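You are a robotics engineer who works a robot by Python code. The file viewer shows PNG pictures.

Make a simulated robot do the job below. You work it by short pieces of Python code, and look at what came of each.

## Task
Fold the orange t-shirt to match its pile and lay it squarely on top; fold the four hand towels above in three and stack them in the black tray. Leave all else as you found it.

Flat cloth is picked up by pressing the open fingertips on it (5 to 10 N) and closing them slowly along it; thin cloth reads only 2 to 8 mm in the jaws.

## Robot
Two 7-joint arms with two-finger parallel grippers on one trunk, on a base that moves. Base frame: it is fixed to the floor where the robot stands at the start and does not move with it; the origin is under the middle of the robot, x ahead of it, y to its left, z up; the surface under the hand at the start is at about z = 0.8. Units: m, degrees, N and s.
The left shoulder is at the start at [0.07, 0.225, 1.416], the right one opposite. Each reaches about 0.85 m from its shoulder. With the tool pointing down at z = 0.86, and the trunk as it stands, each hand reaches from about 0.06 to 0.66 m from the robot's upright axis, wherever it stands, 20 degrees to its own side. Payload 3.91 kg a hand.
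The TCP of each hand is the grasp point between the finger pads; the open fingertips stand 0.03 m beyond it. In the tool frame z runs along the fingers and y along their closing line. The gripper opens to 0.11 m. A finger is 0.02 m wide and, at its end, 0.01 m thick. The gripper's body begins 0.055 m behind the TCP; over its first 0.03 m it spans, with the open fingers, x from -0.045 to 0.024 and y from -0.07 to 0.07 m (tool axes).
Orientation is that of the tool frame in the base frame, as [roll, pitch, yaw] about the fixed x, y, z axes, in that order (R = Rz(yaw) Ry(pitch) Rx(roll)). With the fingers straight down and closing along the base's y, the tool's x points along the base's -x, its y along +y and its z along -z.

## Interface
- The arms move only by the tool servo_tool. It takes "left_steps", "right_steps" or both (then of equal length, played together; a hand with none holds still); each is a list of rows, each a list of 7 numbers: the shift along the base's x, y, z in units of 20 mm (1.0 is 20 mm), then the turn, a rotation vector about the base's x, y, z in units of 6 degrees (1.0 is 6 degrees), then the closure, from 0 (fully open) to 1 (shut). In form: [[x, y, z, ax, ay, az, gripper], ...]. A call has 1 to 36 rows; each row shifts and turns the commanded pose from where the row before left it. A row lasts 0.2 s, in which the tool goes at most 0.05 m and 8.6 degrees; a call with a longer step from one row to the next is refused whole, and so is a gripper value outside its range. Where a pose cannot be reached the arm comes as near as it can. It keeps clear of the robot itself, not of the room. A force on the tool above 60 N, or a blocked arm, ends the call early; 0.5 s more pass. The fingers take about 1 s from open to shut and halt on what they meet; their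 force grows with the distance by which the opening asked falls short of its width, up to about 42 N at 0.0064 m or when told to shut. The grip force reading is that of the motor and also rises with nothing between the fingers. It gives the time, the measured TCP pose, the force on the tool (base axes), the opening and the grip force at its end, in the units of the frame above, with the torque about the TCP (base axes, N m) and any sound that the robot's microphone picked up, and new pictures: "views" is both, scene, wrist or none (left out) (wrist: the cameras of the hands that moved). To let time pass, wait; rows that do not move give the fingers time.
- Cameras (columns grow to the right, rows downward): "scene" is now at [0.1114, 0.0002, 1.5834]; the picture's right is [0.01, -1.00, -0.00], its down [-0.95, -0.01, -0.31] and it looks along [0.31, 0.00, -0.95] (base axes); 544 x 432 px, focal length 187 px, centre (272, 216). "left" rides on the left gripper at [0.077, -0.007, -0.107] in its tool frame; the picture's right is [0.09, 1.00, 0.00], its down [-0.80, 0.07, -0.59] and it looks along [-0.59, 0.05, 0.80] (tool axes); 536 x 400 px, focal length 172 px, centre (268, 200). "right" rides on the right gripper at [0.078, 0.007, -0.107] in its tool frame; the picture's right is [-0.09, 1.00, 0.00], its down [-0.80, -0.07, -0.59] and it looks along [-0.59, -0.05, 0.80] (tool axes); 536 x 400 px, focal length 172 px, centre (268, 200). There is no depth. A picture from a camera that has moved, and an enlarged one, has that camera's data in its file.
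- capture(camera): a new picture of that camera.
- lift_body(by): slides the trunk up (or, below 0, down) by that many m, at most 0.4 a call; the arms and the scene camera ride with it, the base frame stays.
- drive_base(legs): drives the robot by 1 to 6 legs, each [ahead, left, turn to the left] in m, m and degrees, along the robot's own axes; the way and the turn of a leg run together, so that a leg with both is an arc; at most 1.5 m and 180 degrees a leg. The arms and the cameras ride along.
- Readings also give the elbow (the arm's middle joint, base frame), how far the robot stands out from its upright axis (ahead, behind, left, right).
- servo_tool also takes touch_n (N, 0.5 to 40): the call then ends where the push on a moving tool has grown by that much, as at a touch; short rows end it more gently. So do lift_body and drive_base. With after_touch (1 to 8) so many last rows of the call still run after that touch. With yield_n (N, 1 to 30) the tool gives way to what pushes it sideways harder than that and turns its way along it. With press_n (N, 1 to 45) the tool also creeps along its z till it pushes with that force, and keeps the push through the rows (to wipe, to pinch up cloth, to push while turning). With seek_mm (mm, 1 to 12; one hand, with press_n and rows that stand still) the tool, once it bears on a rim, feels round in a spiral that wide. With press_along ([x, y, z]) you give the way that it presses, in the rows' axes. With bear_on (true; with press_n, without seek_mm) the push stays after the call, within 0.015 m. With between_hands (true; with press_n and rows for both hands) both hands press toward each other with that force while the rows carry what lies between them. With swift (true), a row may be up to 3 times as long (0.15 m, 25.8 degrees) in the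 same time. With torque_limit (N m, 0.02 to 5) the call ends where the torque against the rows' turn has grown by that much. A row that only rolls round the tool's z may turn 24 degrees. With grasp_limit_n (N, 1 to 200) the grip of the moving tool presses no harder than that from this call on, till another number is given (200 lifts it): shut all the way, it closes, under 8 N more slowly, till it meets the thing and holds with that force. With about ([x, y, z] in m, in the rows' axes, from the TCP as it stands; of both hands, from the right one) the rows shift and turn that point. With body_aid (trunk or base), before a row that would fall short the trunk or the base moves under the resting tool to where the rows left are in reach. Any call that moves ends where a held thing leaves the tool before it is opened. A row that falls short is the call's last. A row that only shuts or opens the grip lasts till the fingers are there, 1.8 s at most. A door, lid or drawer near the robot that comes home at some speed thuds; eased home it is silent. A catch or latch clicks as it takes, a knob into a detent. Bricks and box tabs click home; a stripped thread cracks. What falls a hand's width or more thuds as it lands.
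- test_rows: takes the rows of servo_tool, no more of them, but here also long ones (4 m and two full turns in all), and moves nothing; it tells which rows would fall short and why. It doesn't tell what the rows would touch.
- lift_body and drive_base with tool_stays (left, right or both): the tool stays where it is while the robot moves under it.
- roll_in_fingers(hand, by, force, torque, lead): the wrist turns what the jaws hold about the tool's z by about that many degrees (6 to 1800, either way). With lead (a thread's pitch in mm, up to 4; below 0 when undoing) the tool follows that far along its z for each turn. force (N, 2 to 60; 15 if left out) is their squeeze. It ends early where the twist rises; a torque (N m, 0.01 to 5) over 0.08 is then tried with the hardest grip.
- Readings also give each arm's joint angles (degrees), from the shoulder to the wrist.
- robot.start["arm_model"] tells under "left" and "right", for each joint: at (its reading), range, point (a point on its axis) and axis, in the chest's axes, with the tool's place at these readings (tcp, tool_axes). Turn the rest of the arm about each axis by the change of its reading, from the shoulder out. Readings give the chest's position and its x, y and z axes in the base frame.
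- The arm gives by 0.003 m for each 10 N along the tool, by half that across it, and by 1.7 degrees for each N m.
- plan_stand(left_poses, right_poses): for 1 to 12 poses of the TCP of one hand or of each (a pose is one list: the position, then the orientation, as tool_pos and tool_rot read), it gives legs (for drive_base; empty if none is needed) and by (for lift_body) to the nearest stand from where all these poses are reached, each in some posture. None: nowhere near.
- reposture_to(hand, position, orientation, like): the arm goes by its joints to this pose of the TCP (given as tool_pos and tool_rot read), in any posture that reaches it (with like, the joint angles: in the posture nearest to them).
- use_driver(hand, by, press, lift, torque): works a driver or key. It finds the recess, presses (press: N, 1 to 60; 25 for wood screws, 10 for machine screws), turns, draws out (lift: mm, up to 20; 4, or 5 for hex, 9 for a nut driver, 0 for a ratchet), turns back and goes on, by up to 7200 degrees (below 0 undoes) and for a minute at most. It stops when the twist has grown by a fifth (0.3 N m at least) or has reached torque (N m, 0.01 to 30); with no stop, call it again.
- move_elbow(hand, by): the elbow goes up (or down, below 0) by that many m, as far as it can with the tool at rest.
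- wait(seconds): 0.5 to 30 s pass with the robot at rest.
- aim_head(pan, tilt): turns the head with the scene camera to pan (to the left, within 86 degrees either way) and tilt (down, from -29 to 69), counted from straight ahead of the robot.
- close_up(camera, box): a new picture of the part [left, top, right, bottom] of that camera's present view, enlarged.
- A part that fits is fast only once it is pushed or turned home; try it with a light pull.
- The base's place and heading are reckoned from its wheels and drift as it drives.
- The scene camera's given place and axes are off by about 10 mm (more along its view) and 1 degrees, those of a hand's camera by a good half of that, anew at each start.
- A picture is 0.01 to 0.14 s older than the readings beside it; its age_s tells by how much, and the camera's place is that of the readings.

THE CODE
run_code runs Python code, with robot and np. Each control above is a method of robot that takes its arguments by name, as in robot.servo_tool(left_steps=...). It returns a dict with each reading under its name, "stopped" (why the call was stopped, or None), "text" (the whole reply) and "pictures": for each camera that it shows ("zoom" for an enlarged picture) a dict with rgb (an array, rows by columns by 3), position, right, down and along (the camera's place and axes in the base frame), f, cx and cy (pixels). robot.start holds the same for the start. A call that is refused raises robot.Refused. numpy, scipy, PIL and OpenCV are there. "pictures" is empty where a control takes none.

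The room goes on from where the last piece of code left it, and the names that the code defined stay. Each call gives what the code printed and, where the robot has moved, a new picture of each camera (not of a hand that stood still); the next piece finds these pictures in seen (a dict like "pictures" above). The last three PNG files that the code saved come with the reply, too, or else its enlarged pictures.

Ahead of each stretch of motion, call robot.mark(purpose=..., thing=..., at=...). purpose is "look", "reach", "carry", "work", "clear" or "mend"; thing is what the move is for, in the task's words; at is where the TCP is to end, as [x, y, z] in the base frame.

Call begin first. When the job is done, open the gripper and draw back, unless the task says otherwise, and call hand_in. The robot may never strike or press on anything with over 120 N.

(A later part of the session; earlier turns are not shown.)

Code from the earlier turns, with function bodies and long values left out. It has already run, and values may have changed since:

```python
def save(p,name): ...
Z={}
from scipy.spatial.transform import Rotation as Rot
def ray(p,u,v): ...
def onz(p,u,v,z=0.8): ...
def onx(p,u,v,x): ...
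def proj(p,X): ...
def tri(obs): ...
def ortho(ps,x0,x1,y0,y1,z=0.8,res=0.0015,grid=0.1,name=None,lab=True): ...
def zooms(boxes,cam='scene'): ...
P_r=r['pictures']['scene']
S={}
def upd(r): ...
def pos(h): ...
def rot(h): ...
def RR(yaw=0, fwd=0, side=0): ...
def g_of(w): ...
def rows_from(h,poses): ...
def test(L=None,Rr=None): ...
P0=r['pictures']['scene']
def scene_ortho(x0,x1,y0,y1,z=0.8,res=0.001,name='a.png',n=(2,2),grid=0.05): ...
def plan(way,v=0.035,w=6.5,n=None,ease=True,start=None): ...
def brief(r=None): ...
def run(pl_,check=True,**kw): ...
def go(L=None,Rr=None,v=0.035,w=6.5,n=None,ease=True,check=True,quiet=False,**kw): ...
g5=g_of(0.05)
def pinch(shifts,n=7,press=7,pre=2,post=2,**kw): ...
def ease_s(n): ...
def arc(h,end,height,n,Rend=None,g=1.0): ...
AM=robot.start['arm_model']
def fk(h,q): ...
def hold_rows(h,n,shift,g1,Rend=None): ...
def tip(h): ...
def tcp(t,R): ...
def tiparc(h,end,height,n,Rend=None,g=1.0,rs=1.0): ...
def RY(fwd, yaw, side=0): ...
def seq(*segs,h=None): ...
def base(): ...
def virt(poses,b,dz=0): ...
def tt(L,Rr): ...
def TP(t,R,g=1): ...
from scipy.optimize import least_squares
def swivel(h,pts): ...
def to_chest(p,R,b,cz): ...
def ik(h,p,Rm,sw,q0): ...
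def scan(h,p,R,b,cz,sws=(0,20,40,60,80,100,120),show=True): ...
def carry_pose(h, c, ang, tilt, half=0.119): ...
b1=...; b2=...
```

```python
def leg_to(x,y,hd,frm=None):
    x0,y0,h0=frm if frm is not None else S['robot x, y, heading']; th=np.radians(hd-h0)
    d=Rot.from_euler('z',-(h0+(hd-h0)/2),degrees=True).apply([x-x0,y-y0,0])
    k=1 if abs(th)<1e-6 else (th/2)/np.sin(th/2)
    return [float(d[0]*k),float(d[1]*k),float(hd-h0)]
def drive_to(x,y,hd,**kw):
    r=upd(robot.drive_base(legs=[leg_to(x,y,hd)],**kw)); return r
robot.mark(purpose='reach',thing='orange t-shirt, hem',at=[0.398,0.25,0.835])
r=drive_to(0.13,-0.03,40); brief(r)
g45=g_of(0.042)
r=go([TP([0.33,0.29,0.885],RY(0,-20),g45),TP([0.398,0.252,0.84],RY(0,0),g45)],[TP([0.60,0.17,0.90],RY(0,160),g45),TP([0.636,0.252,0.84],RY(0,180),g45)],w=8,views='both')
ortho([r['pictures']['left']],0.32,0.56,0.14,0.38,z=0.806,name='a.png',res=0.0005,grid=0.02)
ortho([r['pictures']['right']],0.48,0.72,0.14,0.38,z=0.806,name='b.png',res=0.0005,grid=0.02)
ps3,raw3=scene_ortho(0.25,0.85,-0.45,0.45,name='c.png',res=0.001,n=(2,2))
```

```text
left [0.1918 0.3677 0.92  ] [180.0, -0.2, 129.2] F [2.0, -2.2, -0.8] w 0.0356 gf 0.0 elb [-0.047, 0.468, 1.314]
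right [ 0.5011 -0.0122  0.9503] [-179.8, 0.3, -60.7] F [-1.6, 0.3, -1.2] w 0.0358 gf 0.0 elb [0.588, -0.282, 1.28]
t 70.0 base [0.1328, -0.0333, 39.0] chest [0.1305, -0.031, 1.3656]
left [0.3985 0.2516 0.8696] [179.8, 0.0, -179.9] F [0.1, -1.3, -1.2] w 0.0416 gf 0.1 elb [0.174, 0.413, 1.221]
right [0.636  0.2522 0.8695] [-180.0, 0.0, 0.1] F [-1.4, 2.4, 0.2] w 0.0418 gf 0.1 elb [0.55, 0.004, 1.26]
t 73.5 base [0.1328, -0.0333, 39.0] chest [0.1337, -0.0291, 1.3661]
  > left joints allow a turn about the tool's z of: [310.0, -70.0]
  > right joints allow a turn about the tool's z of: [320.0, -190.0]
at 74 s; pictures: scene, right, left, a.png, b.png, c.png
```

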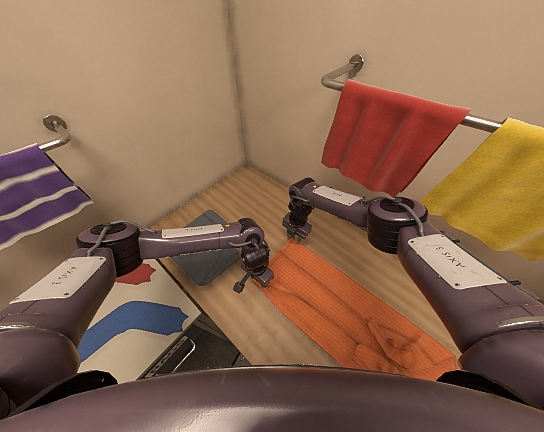

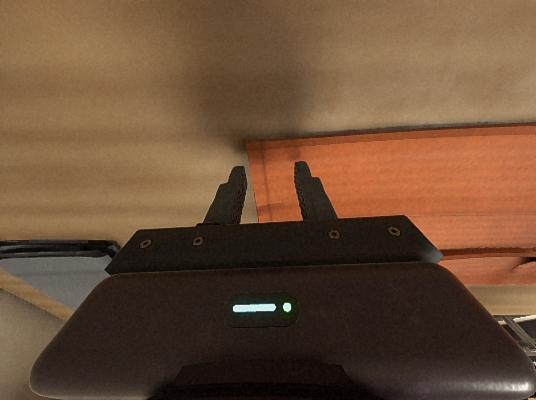

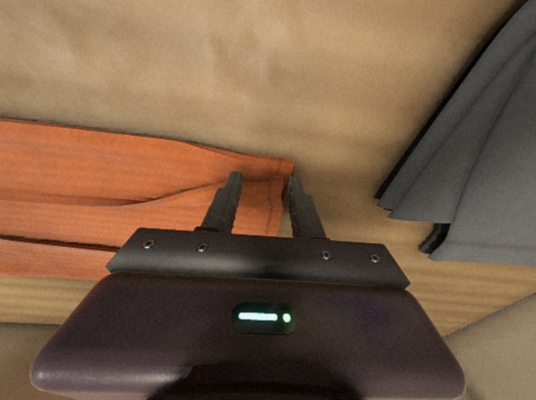

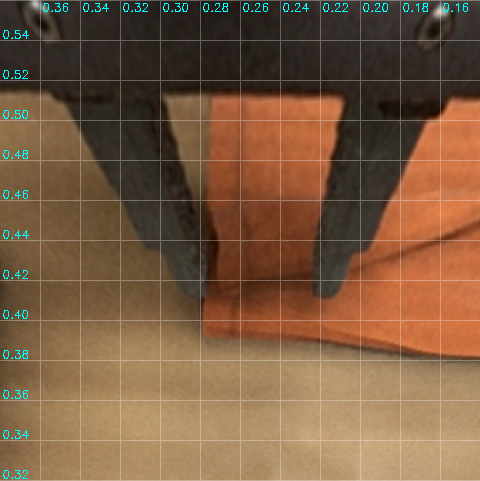

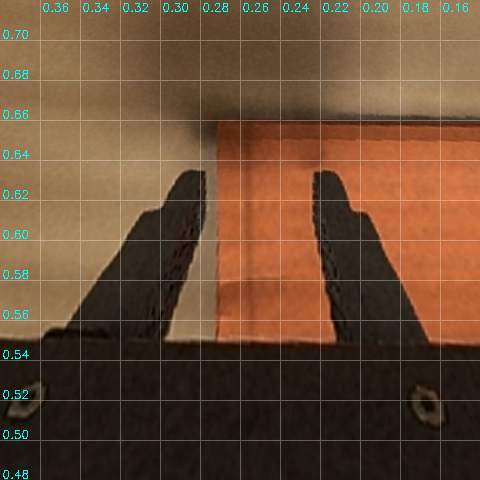

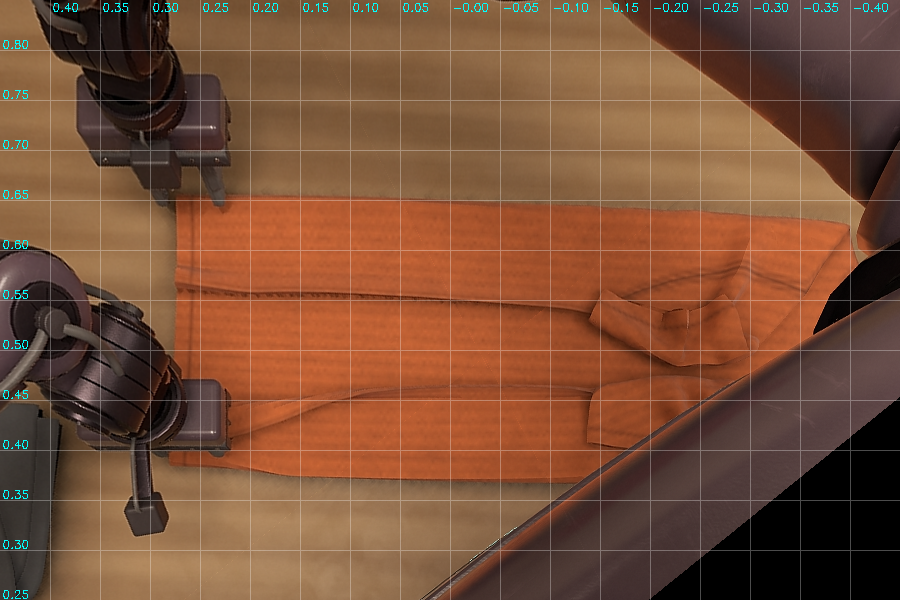

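```python
BIAS={'left':np.array([0.0075,0.003,0]),'right':np.array([-0.008,-0.002,0])}
def wc(h,box=None):
    p=dict(robot.close_up(camera=h,box=box)['pictures']['zoom'] if box else robot.capture(camera=h)['pictures'][h])
    p['position']=np.array(p['position'])+rot(h).apply(BIAS[h]); return p
r=go([([0.403,0.249,0.8375],RY(0,-1.5),g45)],[([0.636,0.2445,0.836],RY(0,178.5),g45)],v=0.012,quiet=True)
r=pinch({'left':[0,-0.014,0],'right':[0,-0.015,0]},n=7,pre=4,press=8,views='both')
save(wc('left',[200,130,340,240]),'a.png'); save(wc('right',[200,115,340,225]),'b.png')
ps3,raw3=scene_ortho(0.25,0.85,-0.45,0.45,name='c.png',res=0.001,n=(2,2))
```

```text
left [0.4042 0.2367 0.8347] [179.9, 0.5, 178.6] F [0.8, 3.3, 7.1] w 0.0028 gf 42.1 elb [0.182, 0.396, 1.203]
right [0.6353 0.2323 0.8349] [-179.4, 0.1, -1.5] F [-1.6, 5.1, 7.6] w 0.0065 gf 7.0 elb [0.549, -0.008, 1.241]
t 77.7 base [0.1328, -0.0333, 39.0] chest [0.1321, -0.0295, 1.3662]
  > left joints allow a turn about the tool's z of: [310.0, -230.0]
  > right joints allow a turn about the tool's z of: [320.0, -190.0]
at 78 s; pictures: scene, right, left, a.png, b.png, c.png
```

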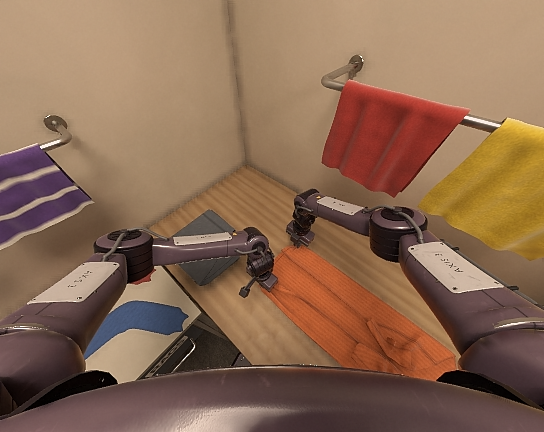

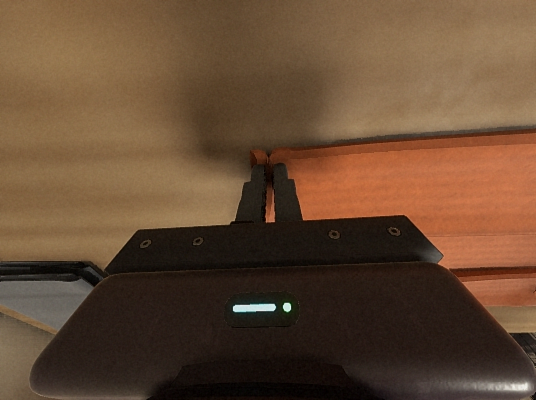

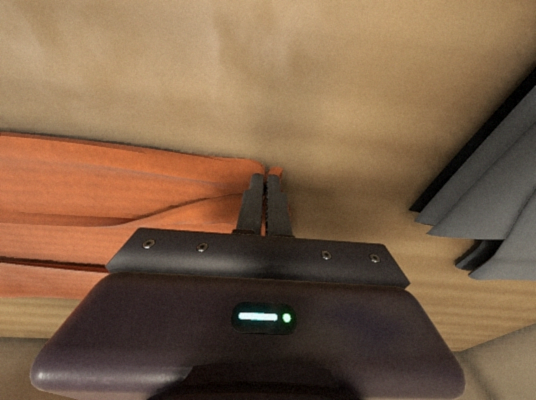

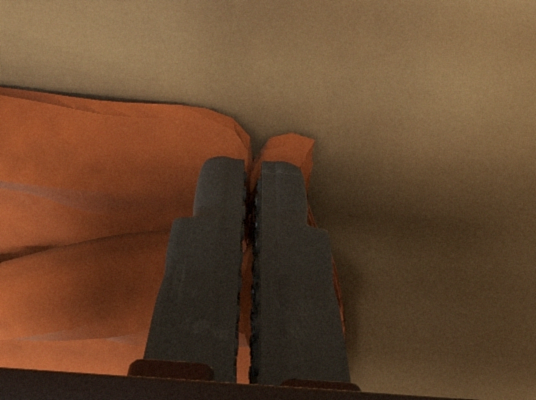

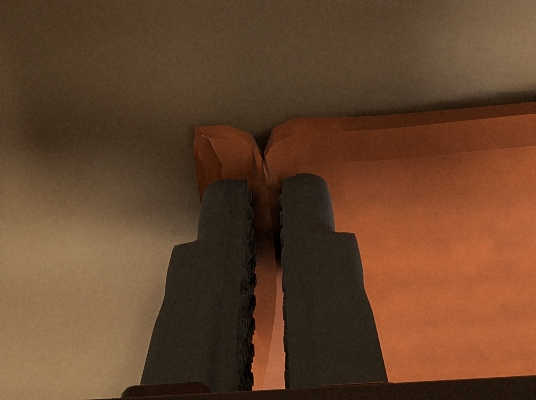

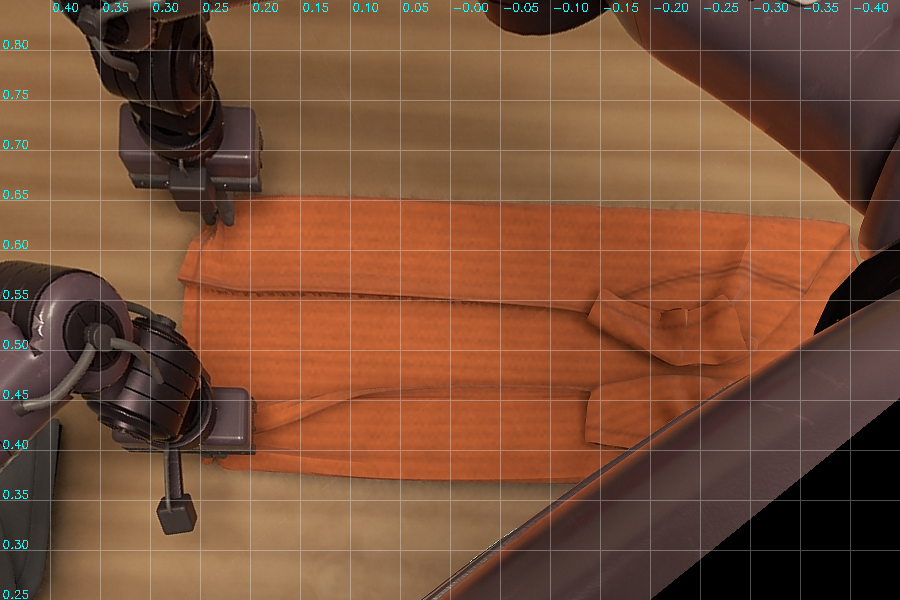

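```python
robot.mark(purpose='work',thing='orange t-shirt, fold hem to collar',at=[0.387,-0.32,0.85])
RL=RY(0,-1.5);RRr=RY(0,178.5)
r=go([TP([0.4035,0.226,0.865],RL),TP([0.402,0.18,0.935],RL)],[TP([0.635,0.221,0.865],RRr),TP([0.633,0.175,0.935],RRr)],v=0.022,views='both')
e=RL.as_euler('xyz',degrees=True)
import glob,os
print(sorted(os.listdir('.'))[:60])
ortho([P_r],-0.6,0.9,-1.4,0.1,z=0.0,name='a.png',res=0.002)
_=ortho([P0],-0.1,0.9,-1.4,0.9,z=0.0,name='b.png',res=0.0025)
```

```text
left [0.4011 0.1775 0.9607] [-179.6, -0.6, 178.1] F [1.2, 0.1, -0.9] w 0.0028 gf 41.7 elb [0.243, 0.402, 1.309]
right [0.6336 0.1709 0.9625] [179.3, -0.1, -1.5] F [-1.7, 2.7, -0.6] w 0.0062 gf 5.6 elb [0.613, -0.103, 1.307]
t 80.7 base [0.1328, -0.0333, 39.0] chest [0.1344, -0.0303, 1.366]
  > left joints allow a turn about the tool's z of: [340.0, -30.0]
  > right joints allow a turn about the tool's z of: [180.0, -190.0]
['.link', '.mark', '.new', '.shown', 'a.png', 'b.png', 'c.png', 'now.json', 'pics', 'printed.txt']
at 81 s; pictures: scene, right, left, a.png, b.png
```

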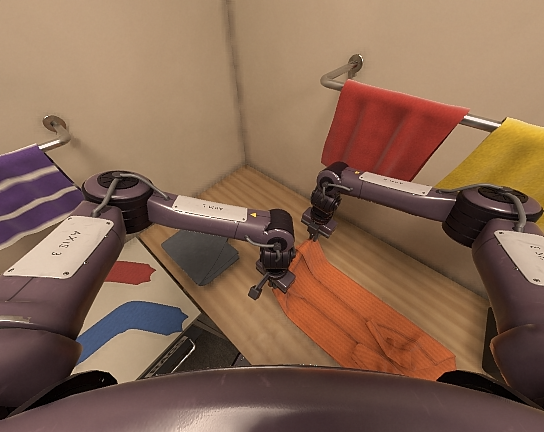

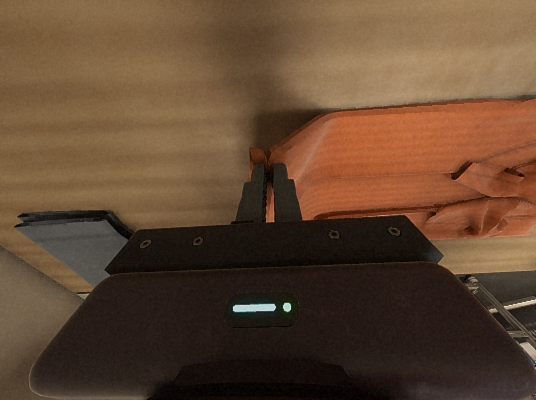

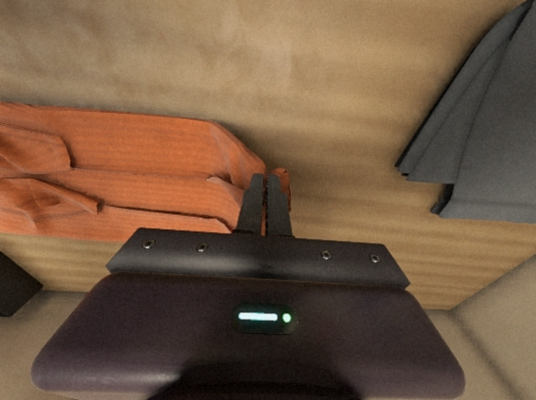

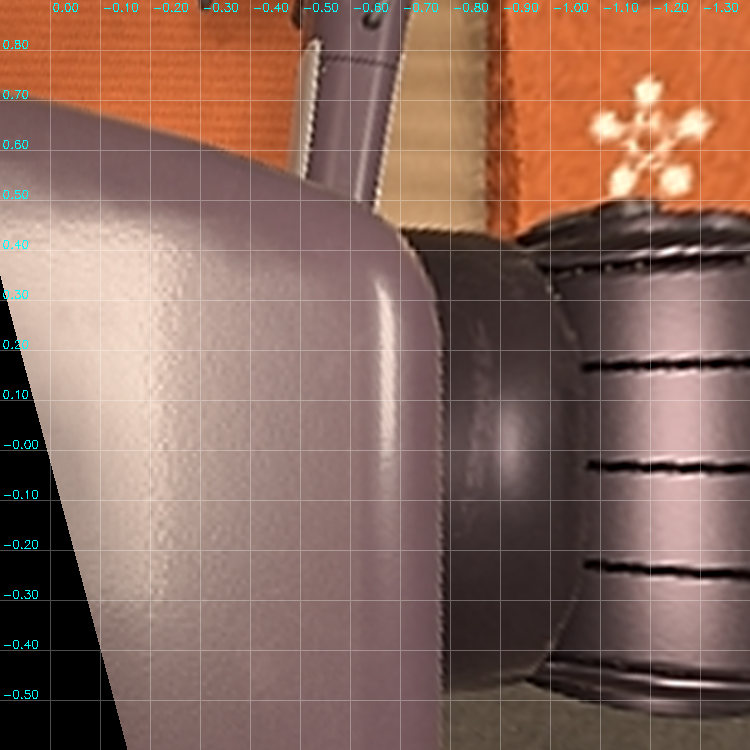

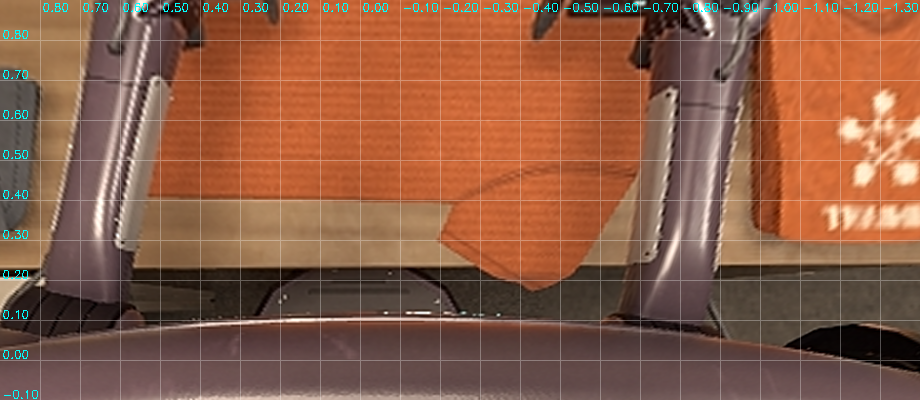

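```python
Pf=ps3[0]
pn=robot.capture(camera='scene')['pictures']['scene']
z1=robot.close_up(camera='scene',box=[305,45,425,210])['pictures']['zoom']; save(z1,'a.png')
z2=robot.close_up(camera='scene',box=[404,90,544,280])['pictures']['zoom']; save(z2,'b.png')
print(tri([(Z['t1'],135,183),(pn,347,81)]),tri([(Z['t1'],426,163),(pn,471,110)]),tri([(Z['t1'],175,404),(pn,321,164)]),tri([(Z['t2'],52,157),(pn,508,118)]),tri([(Z['t1'],60,200),(pn,324,80)]),tri([(Z['t1'],152,121),(pn,357,62)]))
```

```text
[0.62889094 0.20597925 1.44935926] [0.64422179 0.01492126 1.44315911] [0.52490596 0.16928118 1.3463987 ] [ 0.65293595 -0.02895284  1.44106968] [0.61928946 0.2473404  1.44552551] [0.75566    0.24285796 1.44939026]
at 81 s; pictures: a.png, b.png
```

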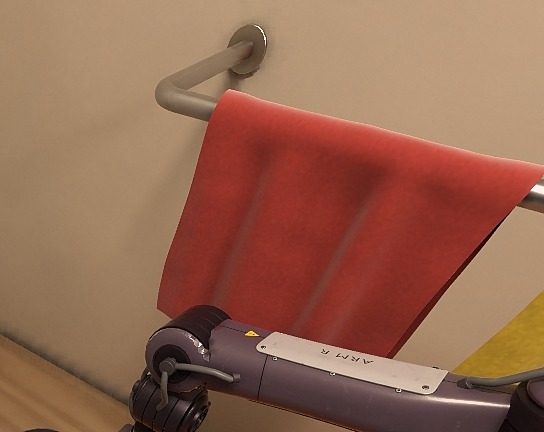

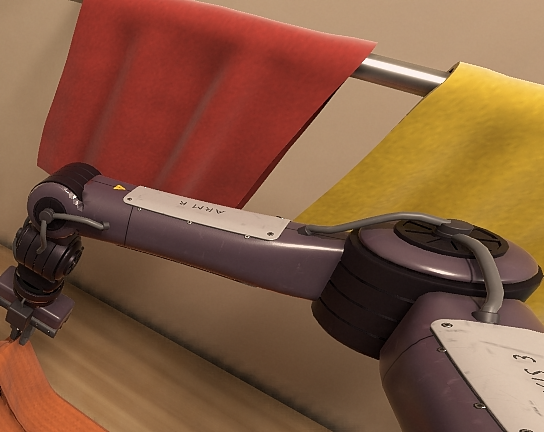

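```python
mm=onx(z1,249,49,0.91); cc=onz(z1,168,96,mm[2]); print(mm,cc,onz(z2,400,75,mm[2]))
if cc[0]>0.71:
    x,y,h=S['robot x, y, heading']
    r=drive_to(x-0.014,y-0.445,h); brief(r)
    ps3,raw3=scene_ortho(0.2,0.85,-0.8,0.2,name='c.png',res=0.001,n=(2,2))
```

```text
[0.91       0.28873908 1.40382318] [0.72503747 0.28518376 1.40382318] [ 0.71174741 -0.01997677  1.40382318]
left [ 0.3856 -0.2689  0.9605] [-179.6, -0.6, 177.5] F [-0.4, -0.6, -2.5] w 0.0028 gf 41.9 elb [0.23, -0.043, 1.309]
right [ 0.6187 -0.2775  0.9623] [179.3, -0.1, -2.0] F [-3.0, 2.1, 0.2] w 0.0061 gf 5.2 elb [0.595, -0.551, 1.307]
t 83.6 base [0.1125, -0.477, 38.5] chest [0.1176, -0.474, 1.366]
at 84 s; pictures: scene, right, left, c.png
```

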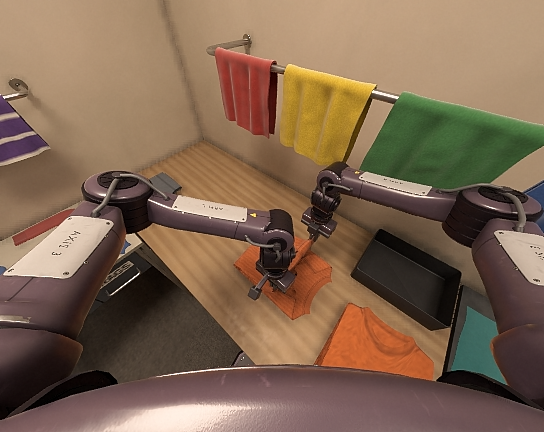

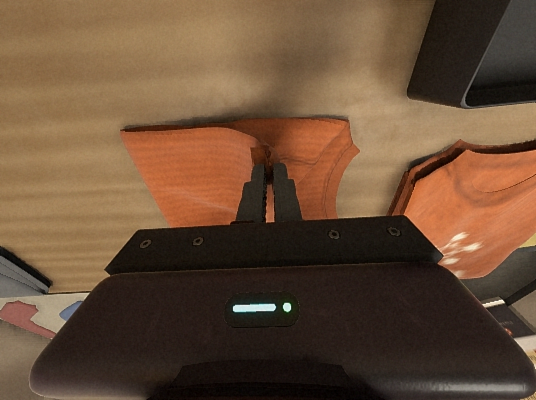

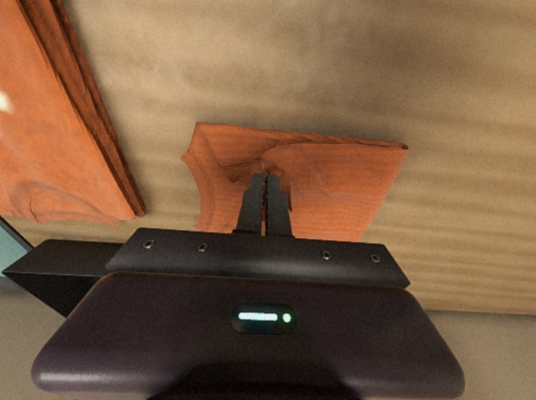

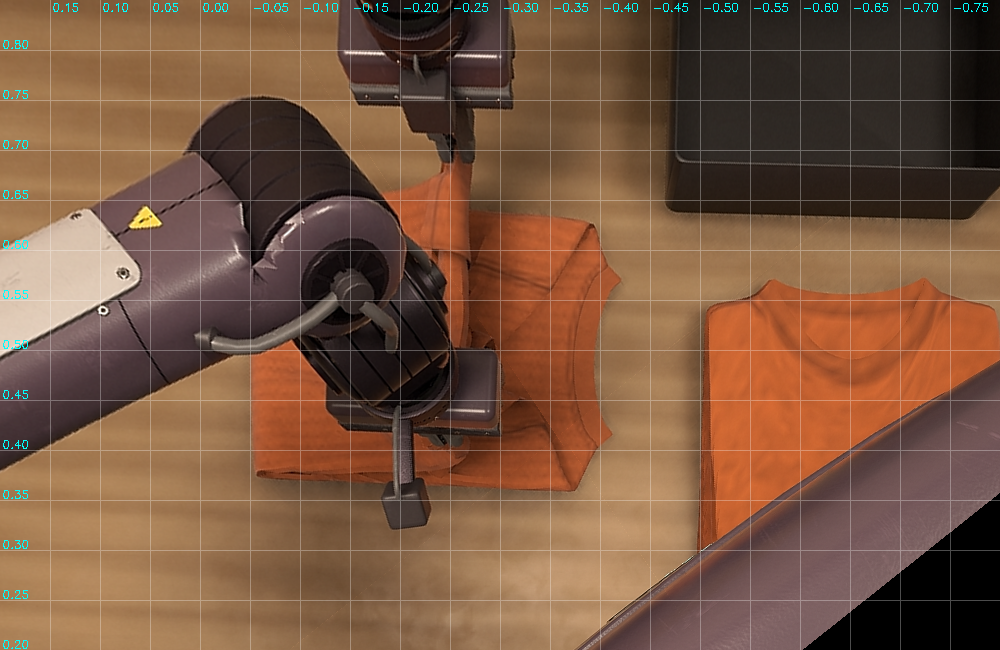

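```python
a=ortho([wc('left'),wc('left',[160,100,430,260])],0.3,0.7,-0.46,0.02,z=0.808,name='a.png',res=0.0006,grid=0.02)
a=ortho([wc('right'),wc('right',[100,90,380,250])],0.3,0.7,-0.46,0.02,z=0.808,name='b.png',res=0.0006,grid=0.02)
```

```text
at 84 s; pictures: a.png, b.png
```

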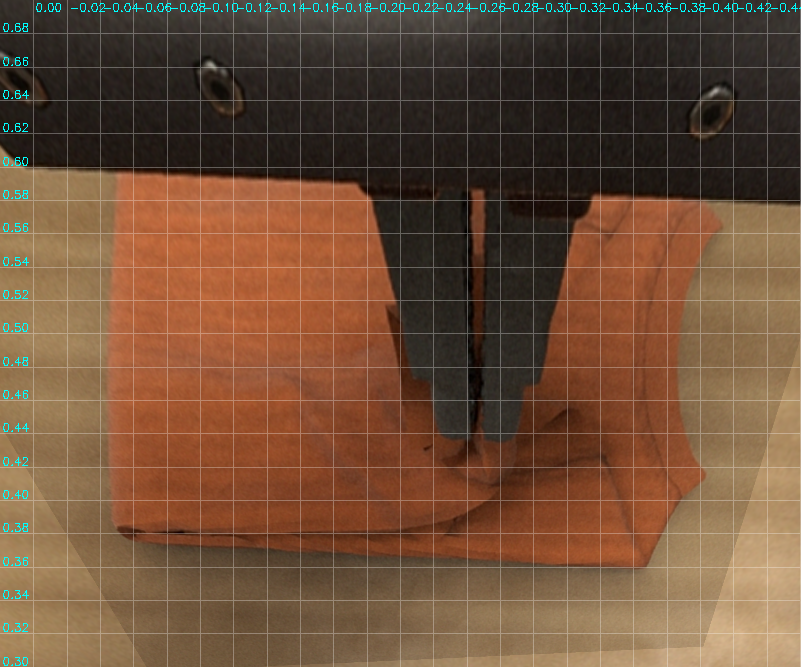

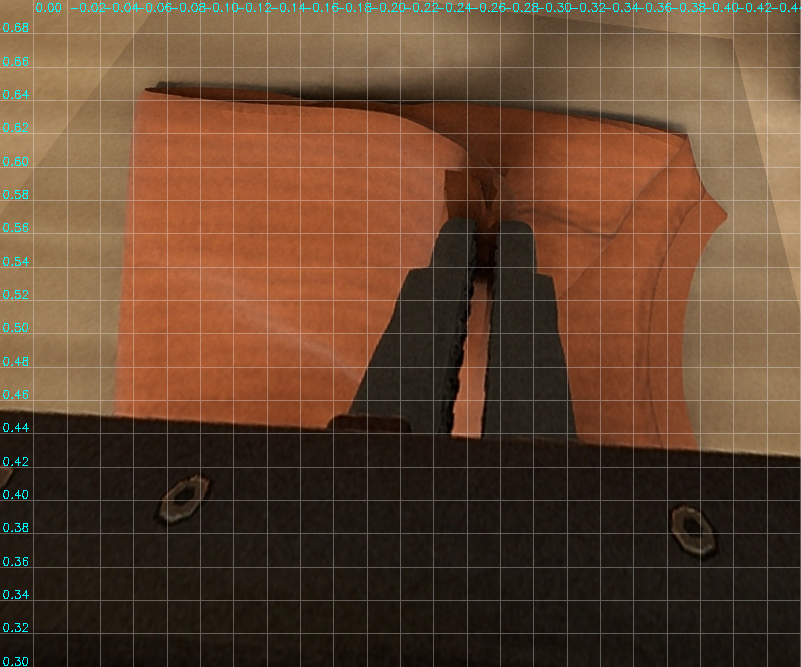

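```python
RL=RY(0,-3,20);RRr=RY(0,177,30)
r=go([TP([0.383,-0.298,0.885],RY(0,-3,10)),TP([0.380,-0.320,0.826],RL)],[TP([0.615,-0.312,0.885],RY(0,177,15)),TP([0.611,-0.339,0.826],RRr)],v=0.02,quiet=True)
robot.mark(purpose='clear',thing='orange t-shirt, hem',at=[0.39,-0.27,0.91])
r=run({'left':seq(([0.380,-0.326,0.831],RL,g45,3),([0.380,-0.326,0.831],RL,g45,1),([0.378,-0.372,0.826],RY(0,-3,5),g45,4),([0.38,-0.36,0.875],RY(0,-3,0),g45,2),([0.39,-0.25,0.89],RY(0,-3,0),g45,4),h='left'),
       'right':seq(([0.611,-0.345,0.833],RRr,g45,3),([0.611,-0.345,0.833],RRr,g45,1),([0.609,-0.39,0.826],RY(0,177,10),g45,4),([0.61,-0.375,0.875],RY(0,177,0),g45,2),([0.62,-0.26,0.89],RY(0,177,0),g45,4),h='right')},views='both'); brief(r)
a=ortho([wc('left'),wc('left',[120,90,480,260])],0.3,0.7,-0.46,0.02,z=0.812,name='a.png',res=0.0006,grid=0.02)
a=ortho([wc('right'),wc('right',[60,70,420,250])],0.3,0.7,-0.46,0.02,z=0.812,name='b.png',res=0.0006,grid=0.02)
```

```text
left [ 0.3898 -0.2506  0.9201] [-180.0, 0.0, 176.9] F [1.1, 2.3, 0.4] w 0.0415 gf 0.0 elb [0.225, -0.042, 1.294]
right [ 0.6198 -0.2606  0.9195] [-180.0, 0.5, -3.1] F [-0.2, 0.6, 0.0] w 0.0416 gf 0.0 elb [0.584, -0.53, 1.282]
t 90.0 base [0.1084, -0.4762, 38.6] chest [0.1175, -0.4733, 1.3663]
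  > left joints allow a turn about the tool's z of: [330.0, -50.0]
  > right joints allow a turn about the tool's z of: [190.0, -190.0]
at 90 s; pictures: scene, right, left, a.png, b.png
```

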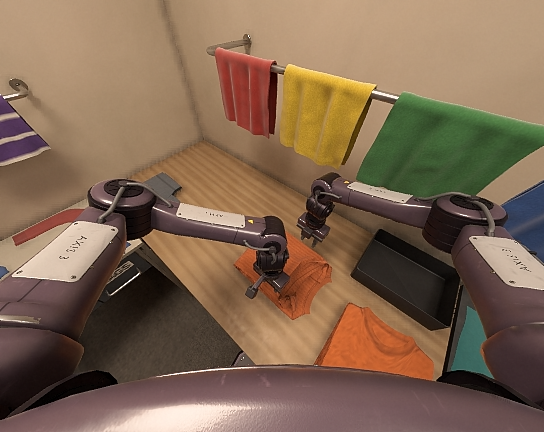

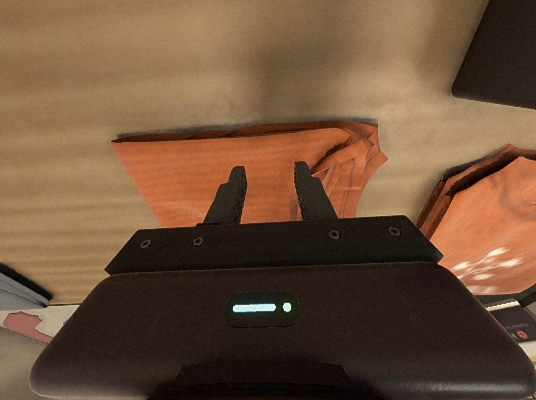

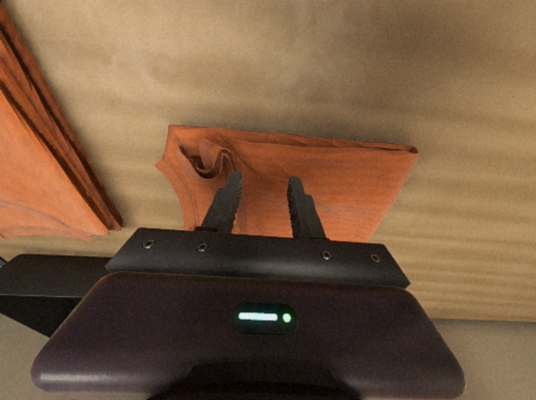

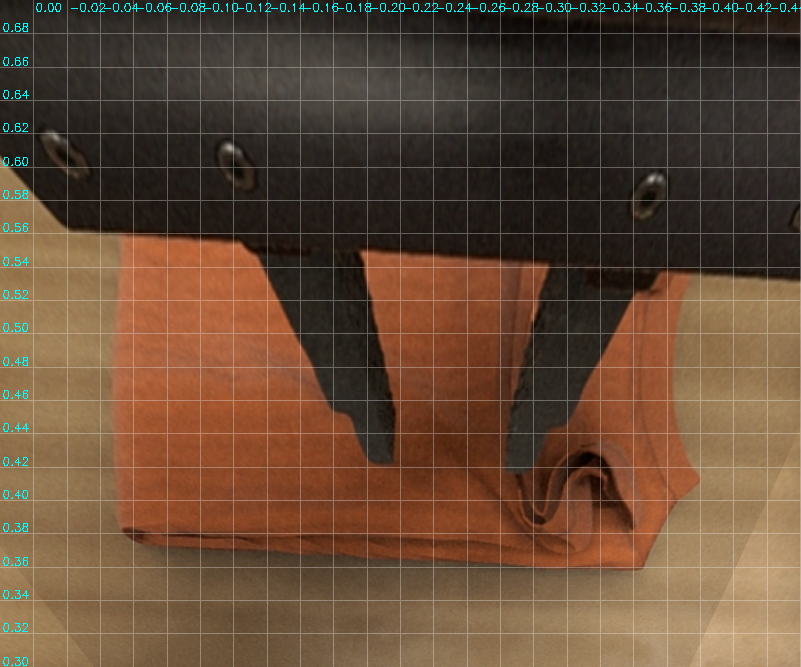

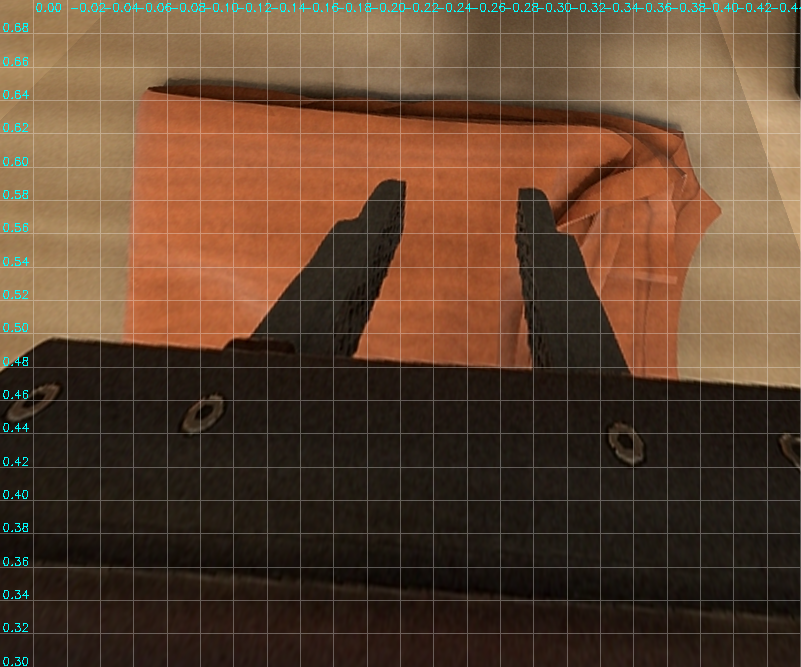

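```python
for y3,x3 in ((-0.29,0.13),(-0.26,0.13)):
    b3=(x3,y3,39); b4=(-0.08,-0.62,0)
    def chain(h,x,yaw):
        C=[TP([x,-0.075,0.86],RY(0,yaw,-15)),TP([x,-0.075,0.805],RY(0,yaw,-15)),TP([x,-0.10,0.81],RY(0,yaw,-15))]
        C+=[carry_pose(h,[0.51,-0.11,0.90],-8,0),carry_pose(h,[0.52,-0.12,1.0],-22,15),carry_pose(h,[0.53,-0.10,1.1],-37,35),carry_pose(h,[0.54,-0.06,1.18],-50,55)]
        D=[carry_pose(h,[0.57,-0.63,1.18],-90,55),carry_pose(h,[0.48,-0.63,1.1],-90,52),carry_pose(h,[0.4,-0.63,1.0],-90,50),carry_pose(h,[0.32,-0.63,0.93],-90,50),carry_pose(h,[0.25,-0.63,0.86],-90,50),carry_pose(h,[0.21,-0.63,0.87],-90,40)]
        return virt(C,b3)+virt(D,b4)
    print(y3,tt(chain('left',0.398,-3),chain('right',0.63,177)))
ps3,raw3=scene_ortho(0.2,0.85,-0.8,0.2,name='c.png',res=0.001,n=(2,2),z=0.81)
```

```text
-0.29 right hand would fall short: row 7 (row 7: joint 4, 5 at its end ; short by 0.021 m and 6.0 degrees; another posture of the arm reaches the last pose; )
-0.26 right hand would fall short: row 7 (row 7: joint 4 at its end ; short by 0.053 m and 17.0 degrees; another posture of the arm reaches the last pose; )
at 90 s; pictures: scene, c.png
```

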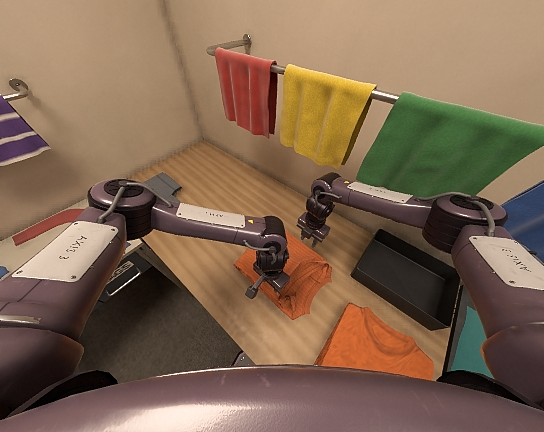

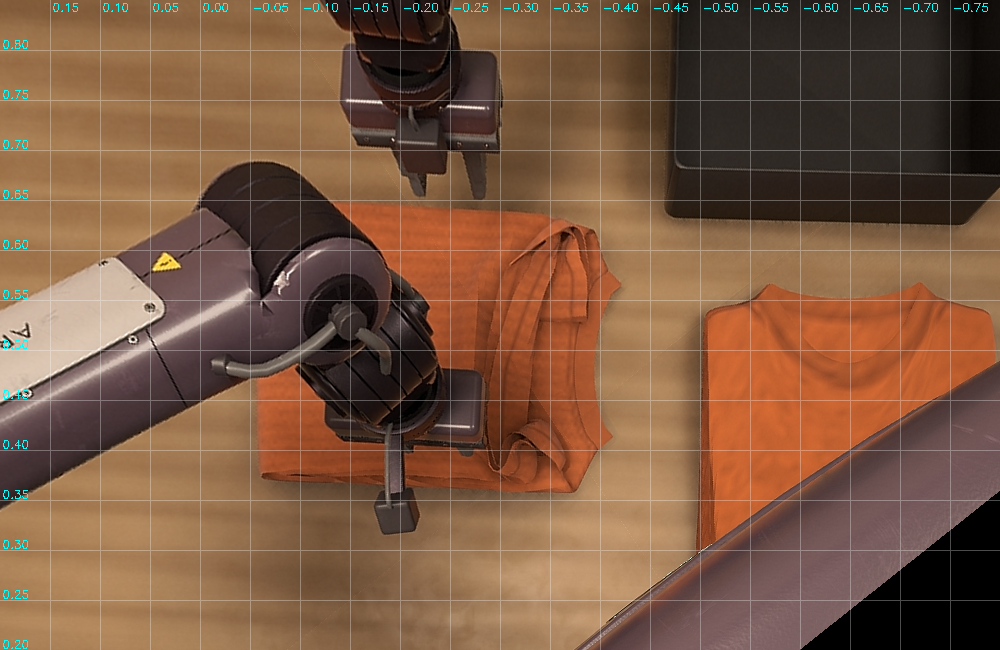

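```python
robot.mark(purpose='reach',thing='folded orange t-shirt, fold edge',at=[0.40,-0.07,0.84])
r=drive_to(0.125,-0.29,39)
RL=RY(0,-3,-15);RRr=RY(0,177,-15)
r=go([TP([0.400,-0.068,0.845],RL,g5)],[TP([0.626,-0.082,0.845],RRr,g5)],v=0.02,views='both')
a=ortho([wc('left'),wc('left',[150,90,400,260])],0.32,0.52,-0.18,0.02,z=0.812,name='a.png',res=0.0004,grid=0.01)
a=ortho([wc('right'),wc('right',[150,70,400,250])],0.5,0.7,-0.18,0.02,z=0.812,name='b.png',res=0.0004,grid=0.01)
```

```text
left [ 0.3996 -0.0607  0.8744] [-165.3, 0.8, 177.2] F [0.3, -0.8, -0.8] w 0.0505 gf 0.1 elb [0.198, 0.164, 1.263]
right [ 0.6259 -0.0745  0.8741] [165.0, -0.9, -2.8] F [-1.4, 2.6, 0.0] w 0.049 gf 0.0 elb [0.549, -0.255, 1.258]
t 93.7 base [0.1282, -0.2912, 38.9] chest [0.1343, -0.2876, 1.3663]
  > left joints allow a turn about the tool's z of: [310.0, -70.0]
  > right joints allow a turn about the tool's z of: [190.0, -180.0]
at 94 s; pictures: scene, right, left, a.png, b.png
```

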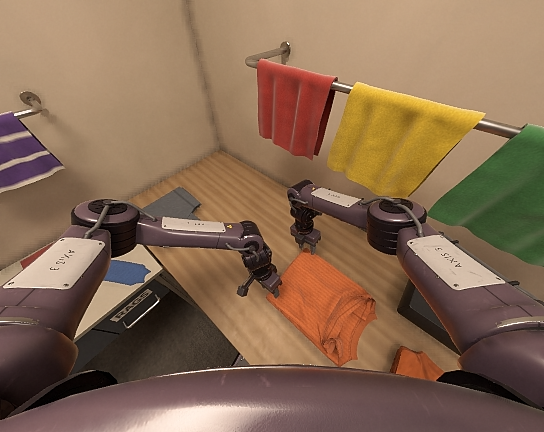

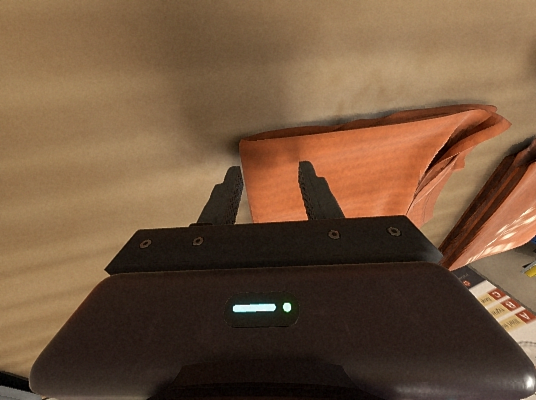

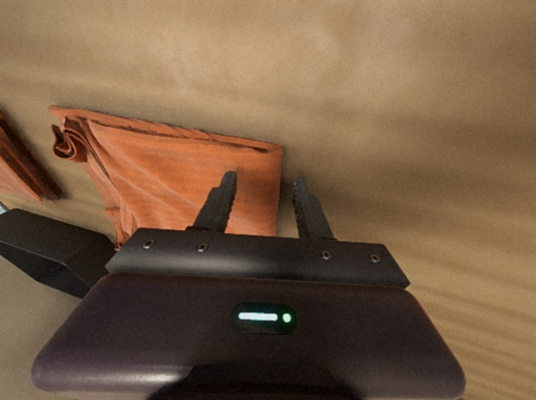

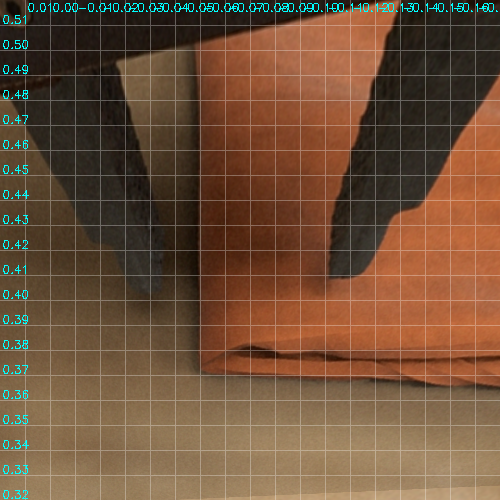

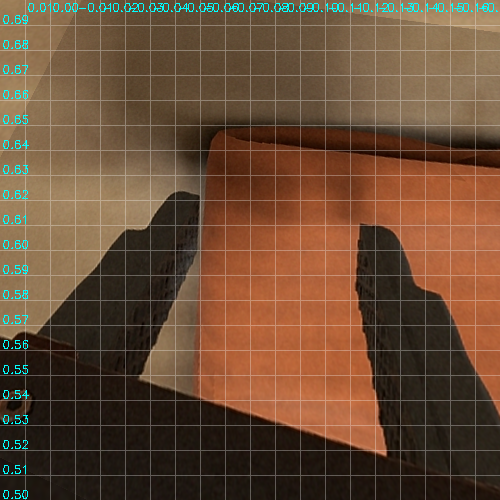

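```python
RL=RY(0,-1,-15);RRr=RY(0,178,-15)
r=go([TP([0.398,-0.077,0.8105],RL,g5)],[TP([0.622,-0.080,0.8105],RRr,g5)],v=0.012,quiet=True); brief(r)
r=pinch({'left':[0,-0.018,0],'right':[0,-0.018,0]},n=8,pre=3,press=6,views='both')
save(wc('left',[190,115,350,240]),'a.png'); save(wc('right',[190,105,350,230]),'b.png')
ps3,raw3=scene_ortho(0.25,0.8,-0.5,0.1,name='c.png',res=0.0008,n=(2,2),z=0.81)
```

```text
left [ 0.3979 -0.0685  0.8396] [-164.8, 0.3, 178.7] F [-0.6, -1.1, 0.0] w 0.0505 gf 0.0 elb [0.203, 0.151, 1.244]
right [ 0.6222 -0.0714  0.8392] [165.2, -0.4, -2.3] F [-2.0, 0.9, 1.1] w 0.049 gf 0.1 elb [0.522, -0.237, 1.237]
t 95.2 base [0.1282, -0.2912, 38.9] chest [0.134, -0.2871, 1.3664]
  > left joints allow a turn about the tool's z of: [310.0, -90.0]
  > right joints allow a turn about the tool's z of: [340.0, -180.0]
left [ 0.3983 -0.0866  0.8415] [-164.6, 0.3, 179.2] F [-1.3, -0.4, 8.8] w 0.0072 gf 34.8 elb [0.208, 0.145, 1.239]
right [ 0.6211 -0.0885  0.838 ] [165.2, -0.5, -1.9] F [-0.7, 4.4, 5.6] w 0.0082 gf 16.8 elb [0.541, -0.258, 1.239]
t 98.0 base [0.1282, -0.2912, 38.9] chest [0.1324, -0.2876, 1.3664]
  > left joints allow a turn about the tool's z of: [310.0, -90.0]
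  > right joints allow a turn about the tool's z of: [350.0, -180.0]
at 98 s; pictures: scene, right, left, a.png, b.png, c.png
```

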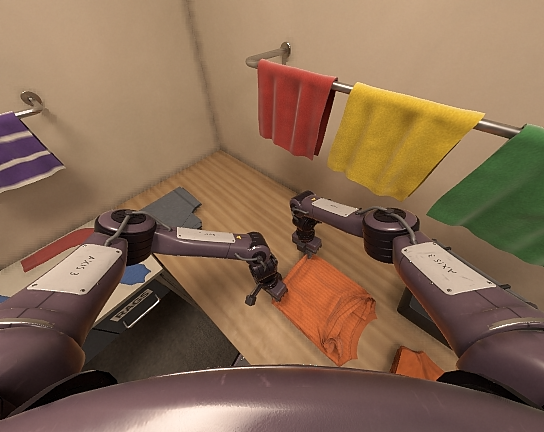

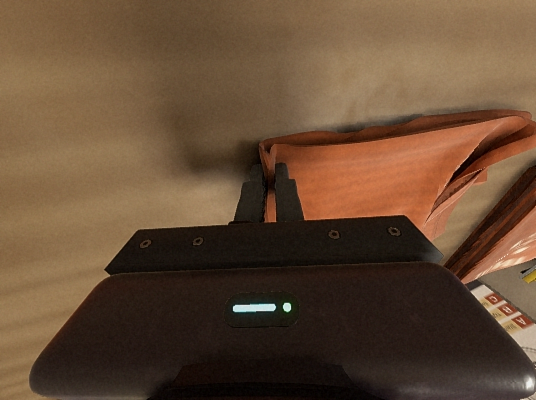

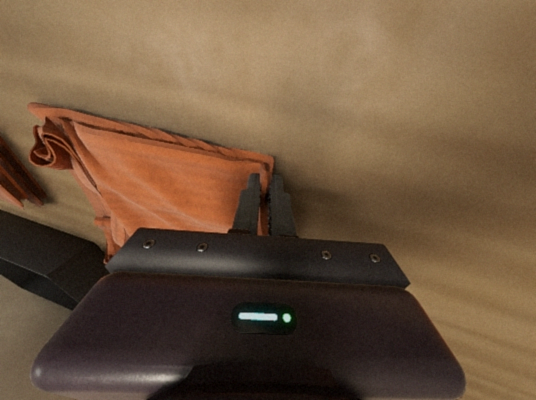

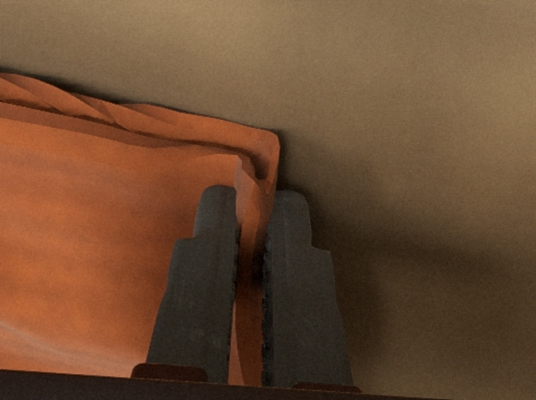

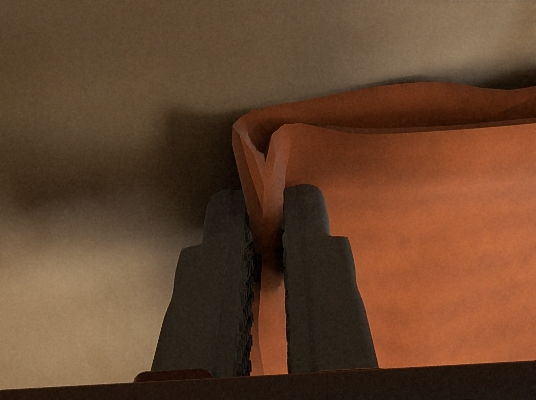

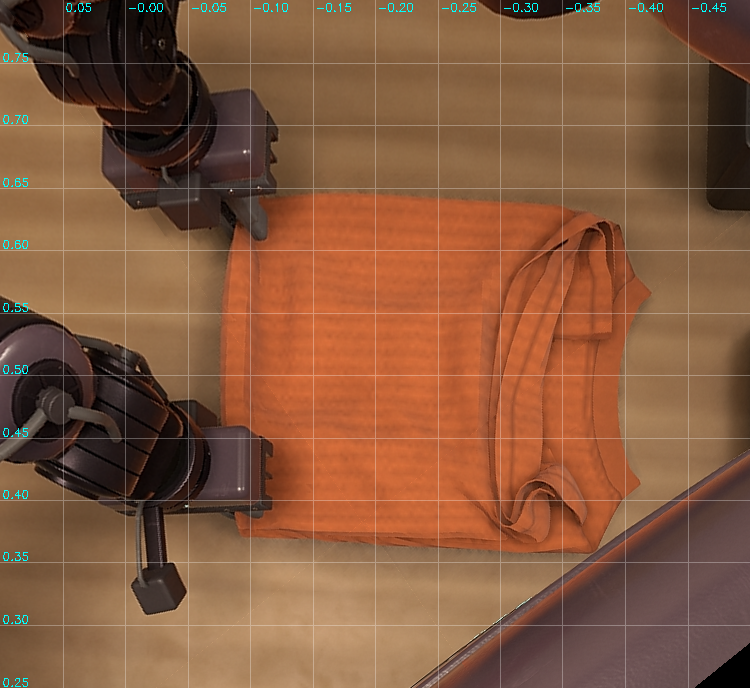

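```python
print(tip('left'),tip('right'))
half=np.linalg.norm(tip('left')-tip('right'))/2; print(half)
robot.mark(purpose='carry',thing='folded orange t-shirt to its pile',at=[0.25,-0.63,0.87])
W=[([0.507,-0.105,0.89],-6,-3),([0.495,-0.10,1.0],-19,15),([0.505,-0.05,1.1],-36,35),([0.528,0.03,1.185],-51,55)]
r=go([carry_pose('left',*w_,half=half) for w_ in W],[carry_pose('right',*w_,half=half) for w_ in W],v=0.028,w=6,views='both')
```

```text
[ 0.39834019 -0.09456802  0.81257753] [ 0.62109889 -0.09616755  0.8089964 ]
0.11139661230187388
left [0.439  0.1015 1.1996] [124.9, -0.4, 128.9] F [-0.8, 0.3, -2.8] w 0.007 gf 34.2 elb [0.148, 0.136, 1.557]
right [ 0.5802 -0.0728  1.2002] [-125.4, -0.1, -50.7] F [-1.5, 2.8, -0.5] w 0.007 gf 10.8 elb [0.616, -0.398, 1.437]
t 103.1 base [0.1282, -0.2912, 38.9] chest [0.1336, -0.2882, 1.3664]
  > left joints allow a turn about the tool's z of: [290.0, -70.0]
  > right joints allow a turn about the tool's z of: [70.0, -290.0]
at 103 s; pictures: scene, right, left
```

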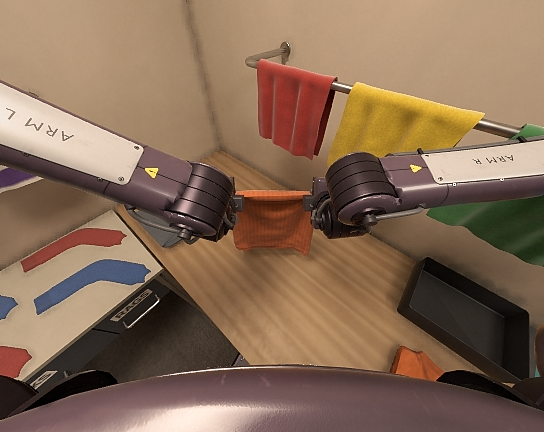

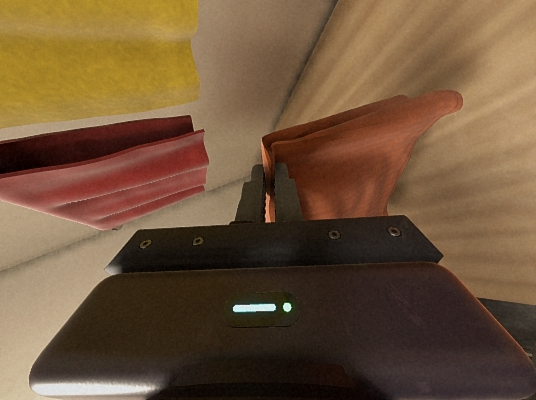

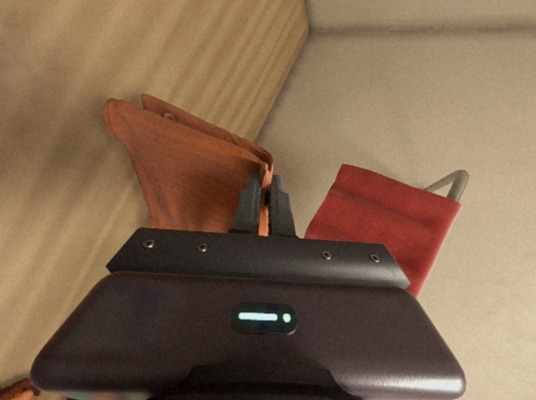

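```python
save(robot.close_up(camera='scene',box=[220,175,330,270])['pictures']['zoom'],'a.png')
save(wc('left',[80,70,300,240]),'b.png'); save(wc('right',[250,60,480,230]),'c.png')
print(S['left_joint angles'],S['right_joint angles'])
```

```text
[134.4, 21.6, -130.0, 134.2, -63.0, -37.0, 107.1] [107.2, 36.5, -102.9, 132.1, -84.0, -46.2, 96.1]
at 105 s; pictures: a.png, b.png, c.png
```

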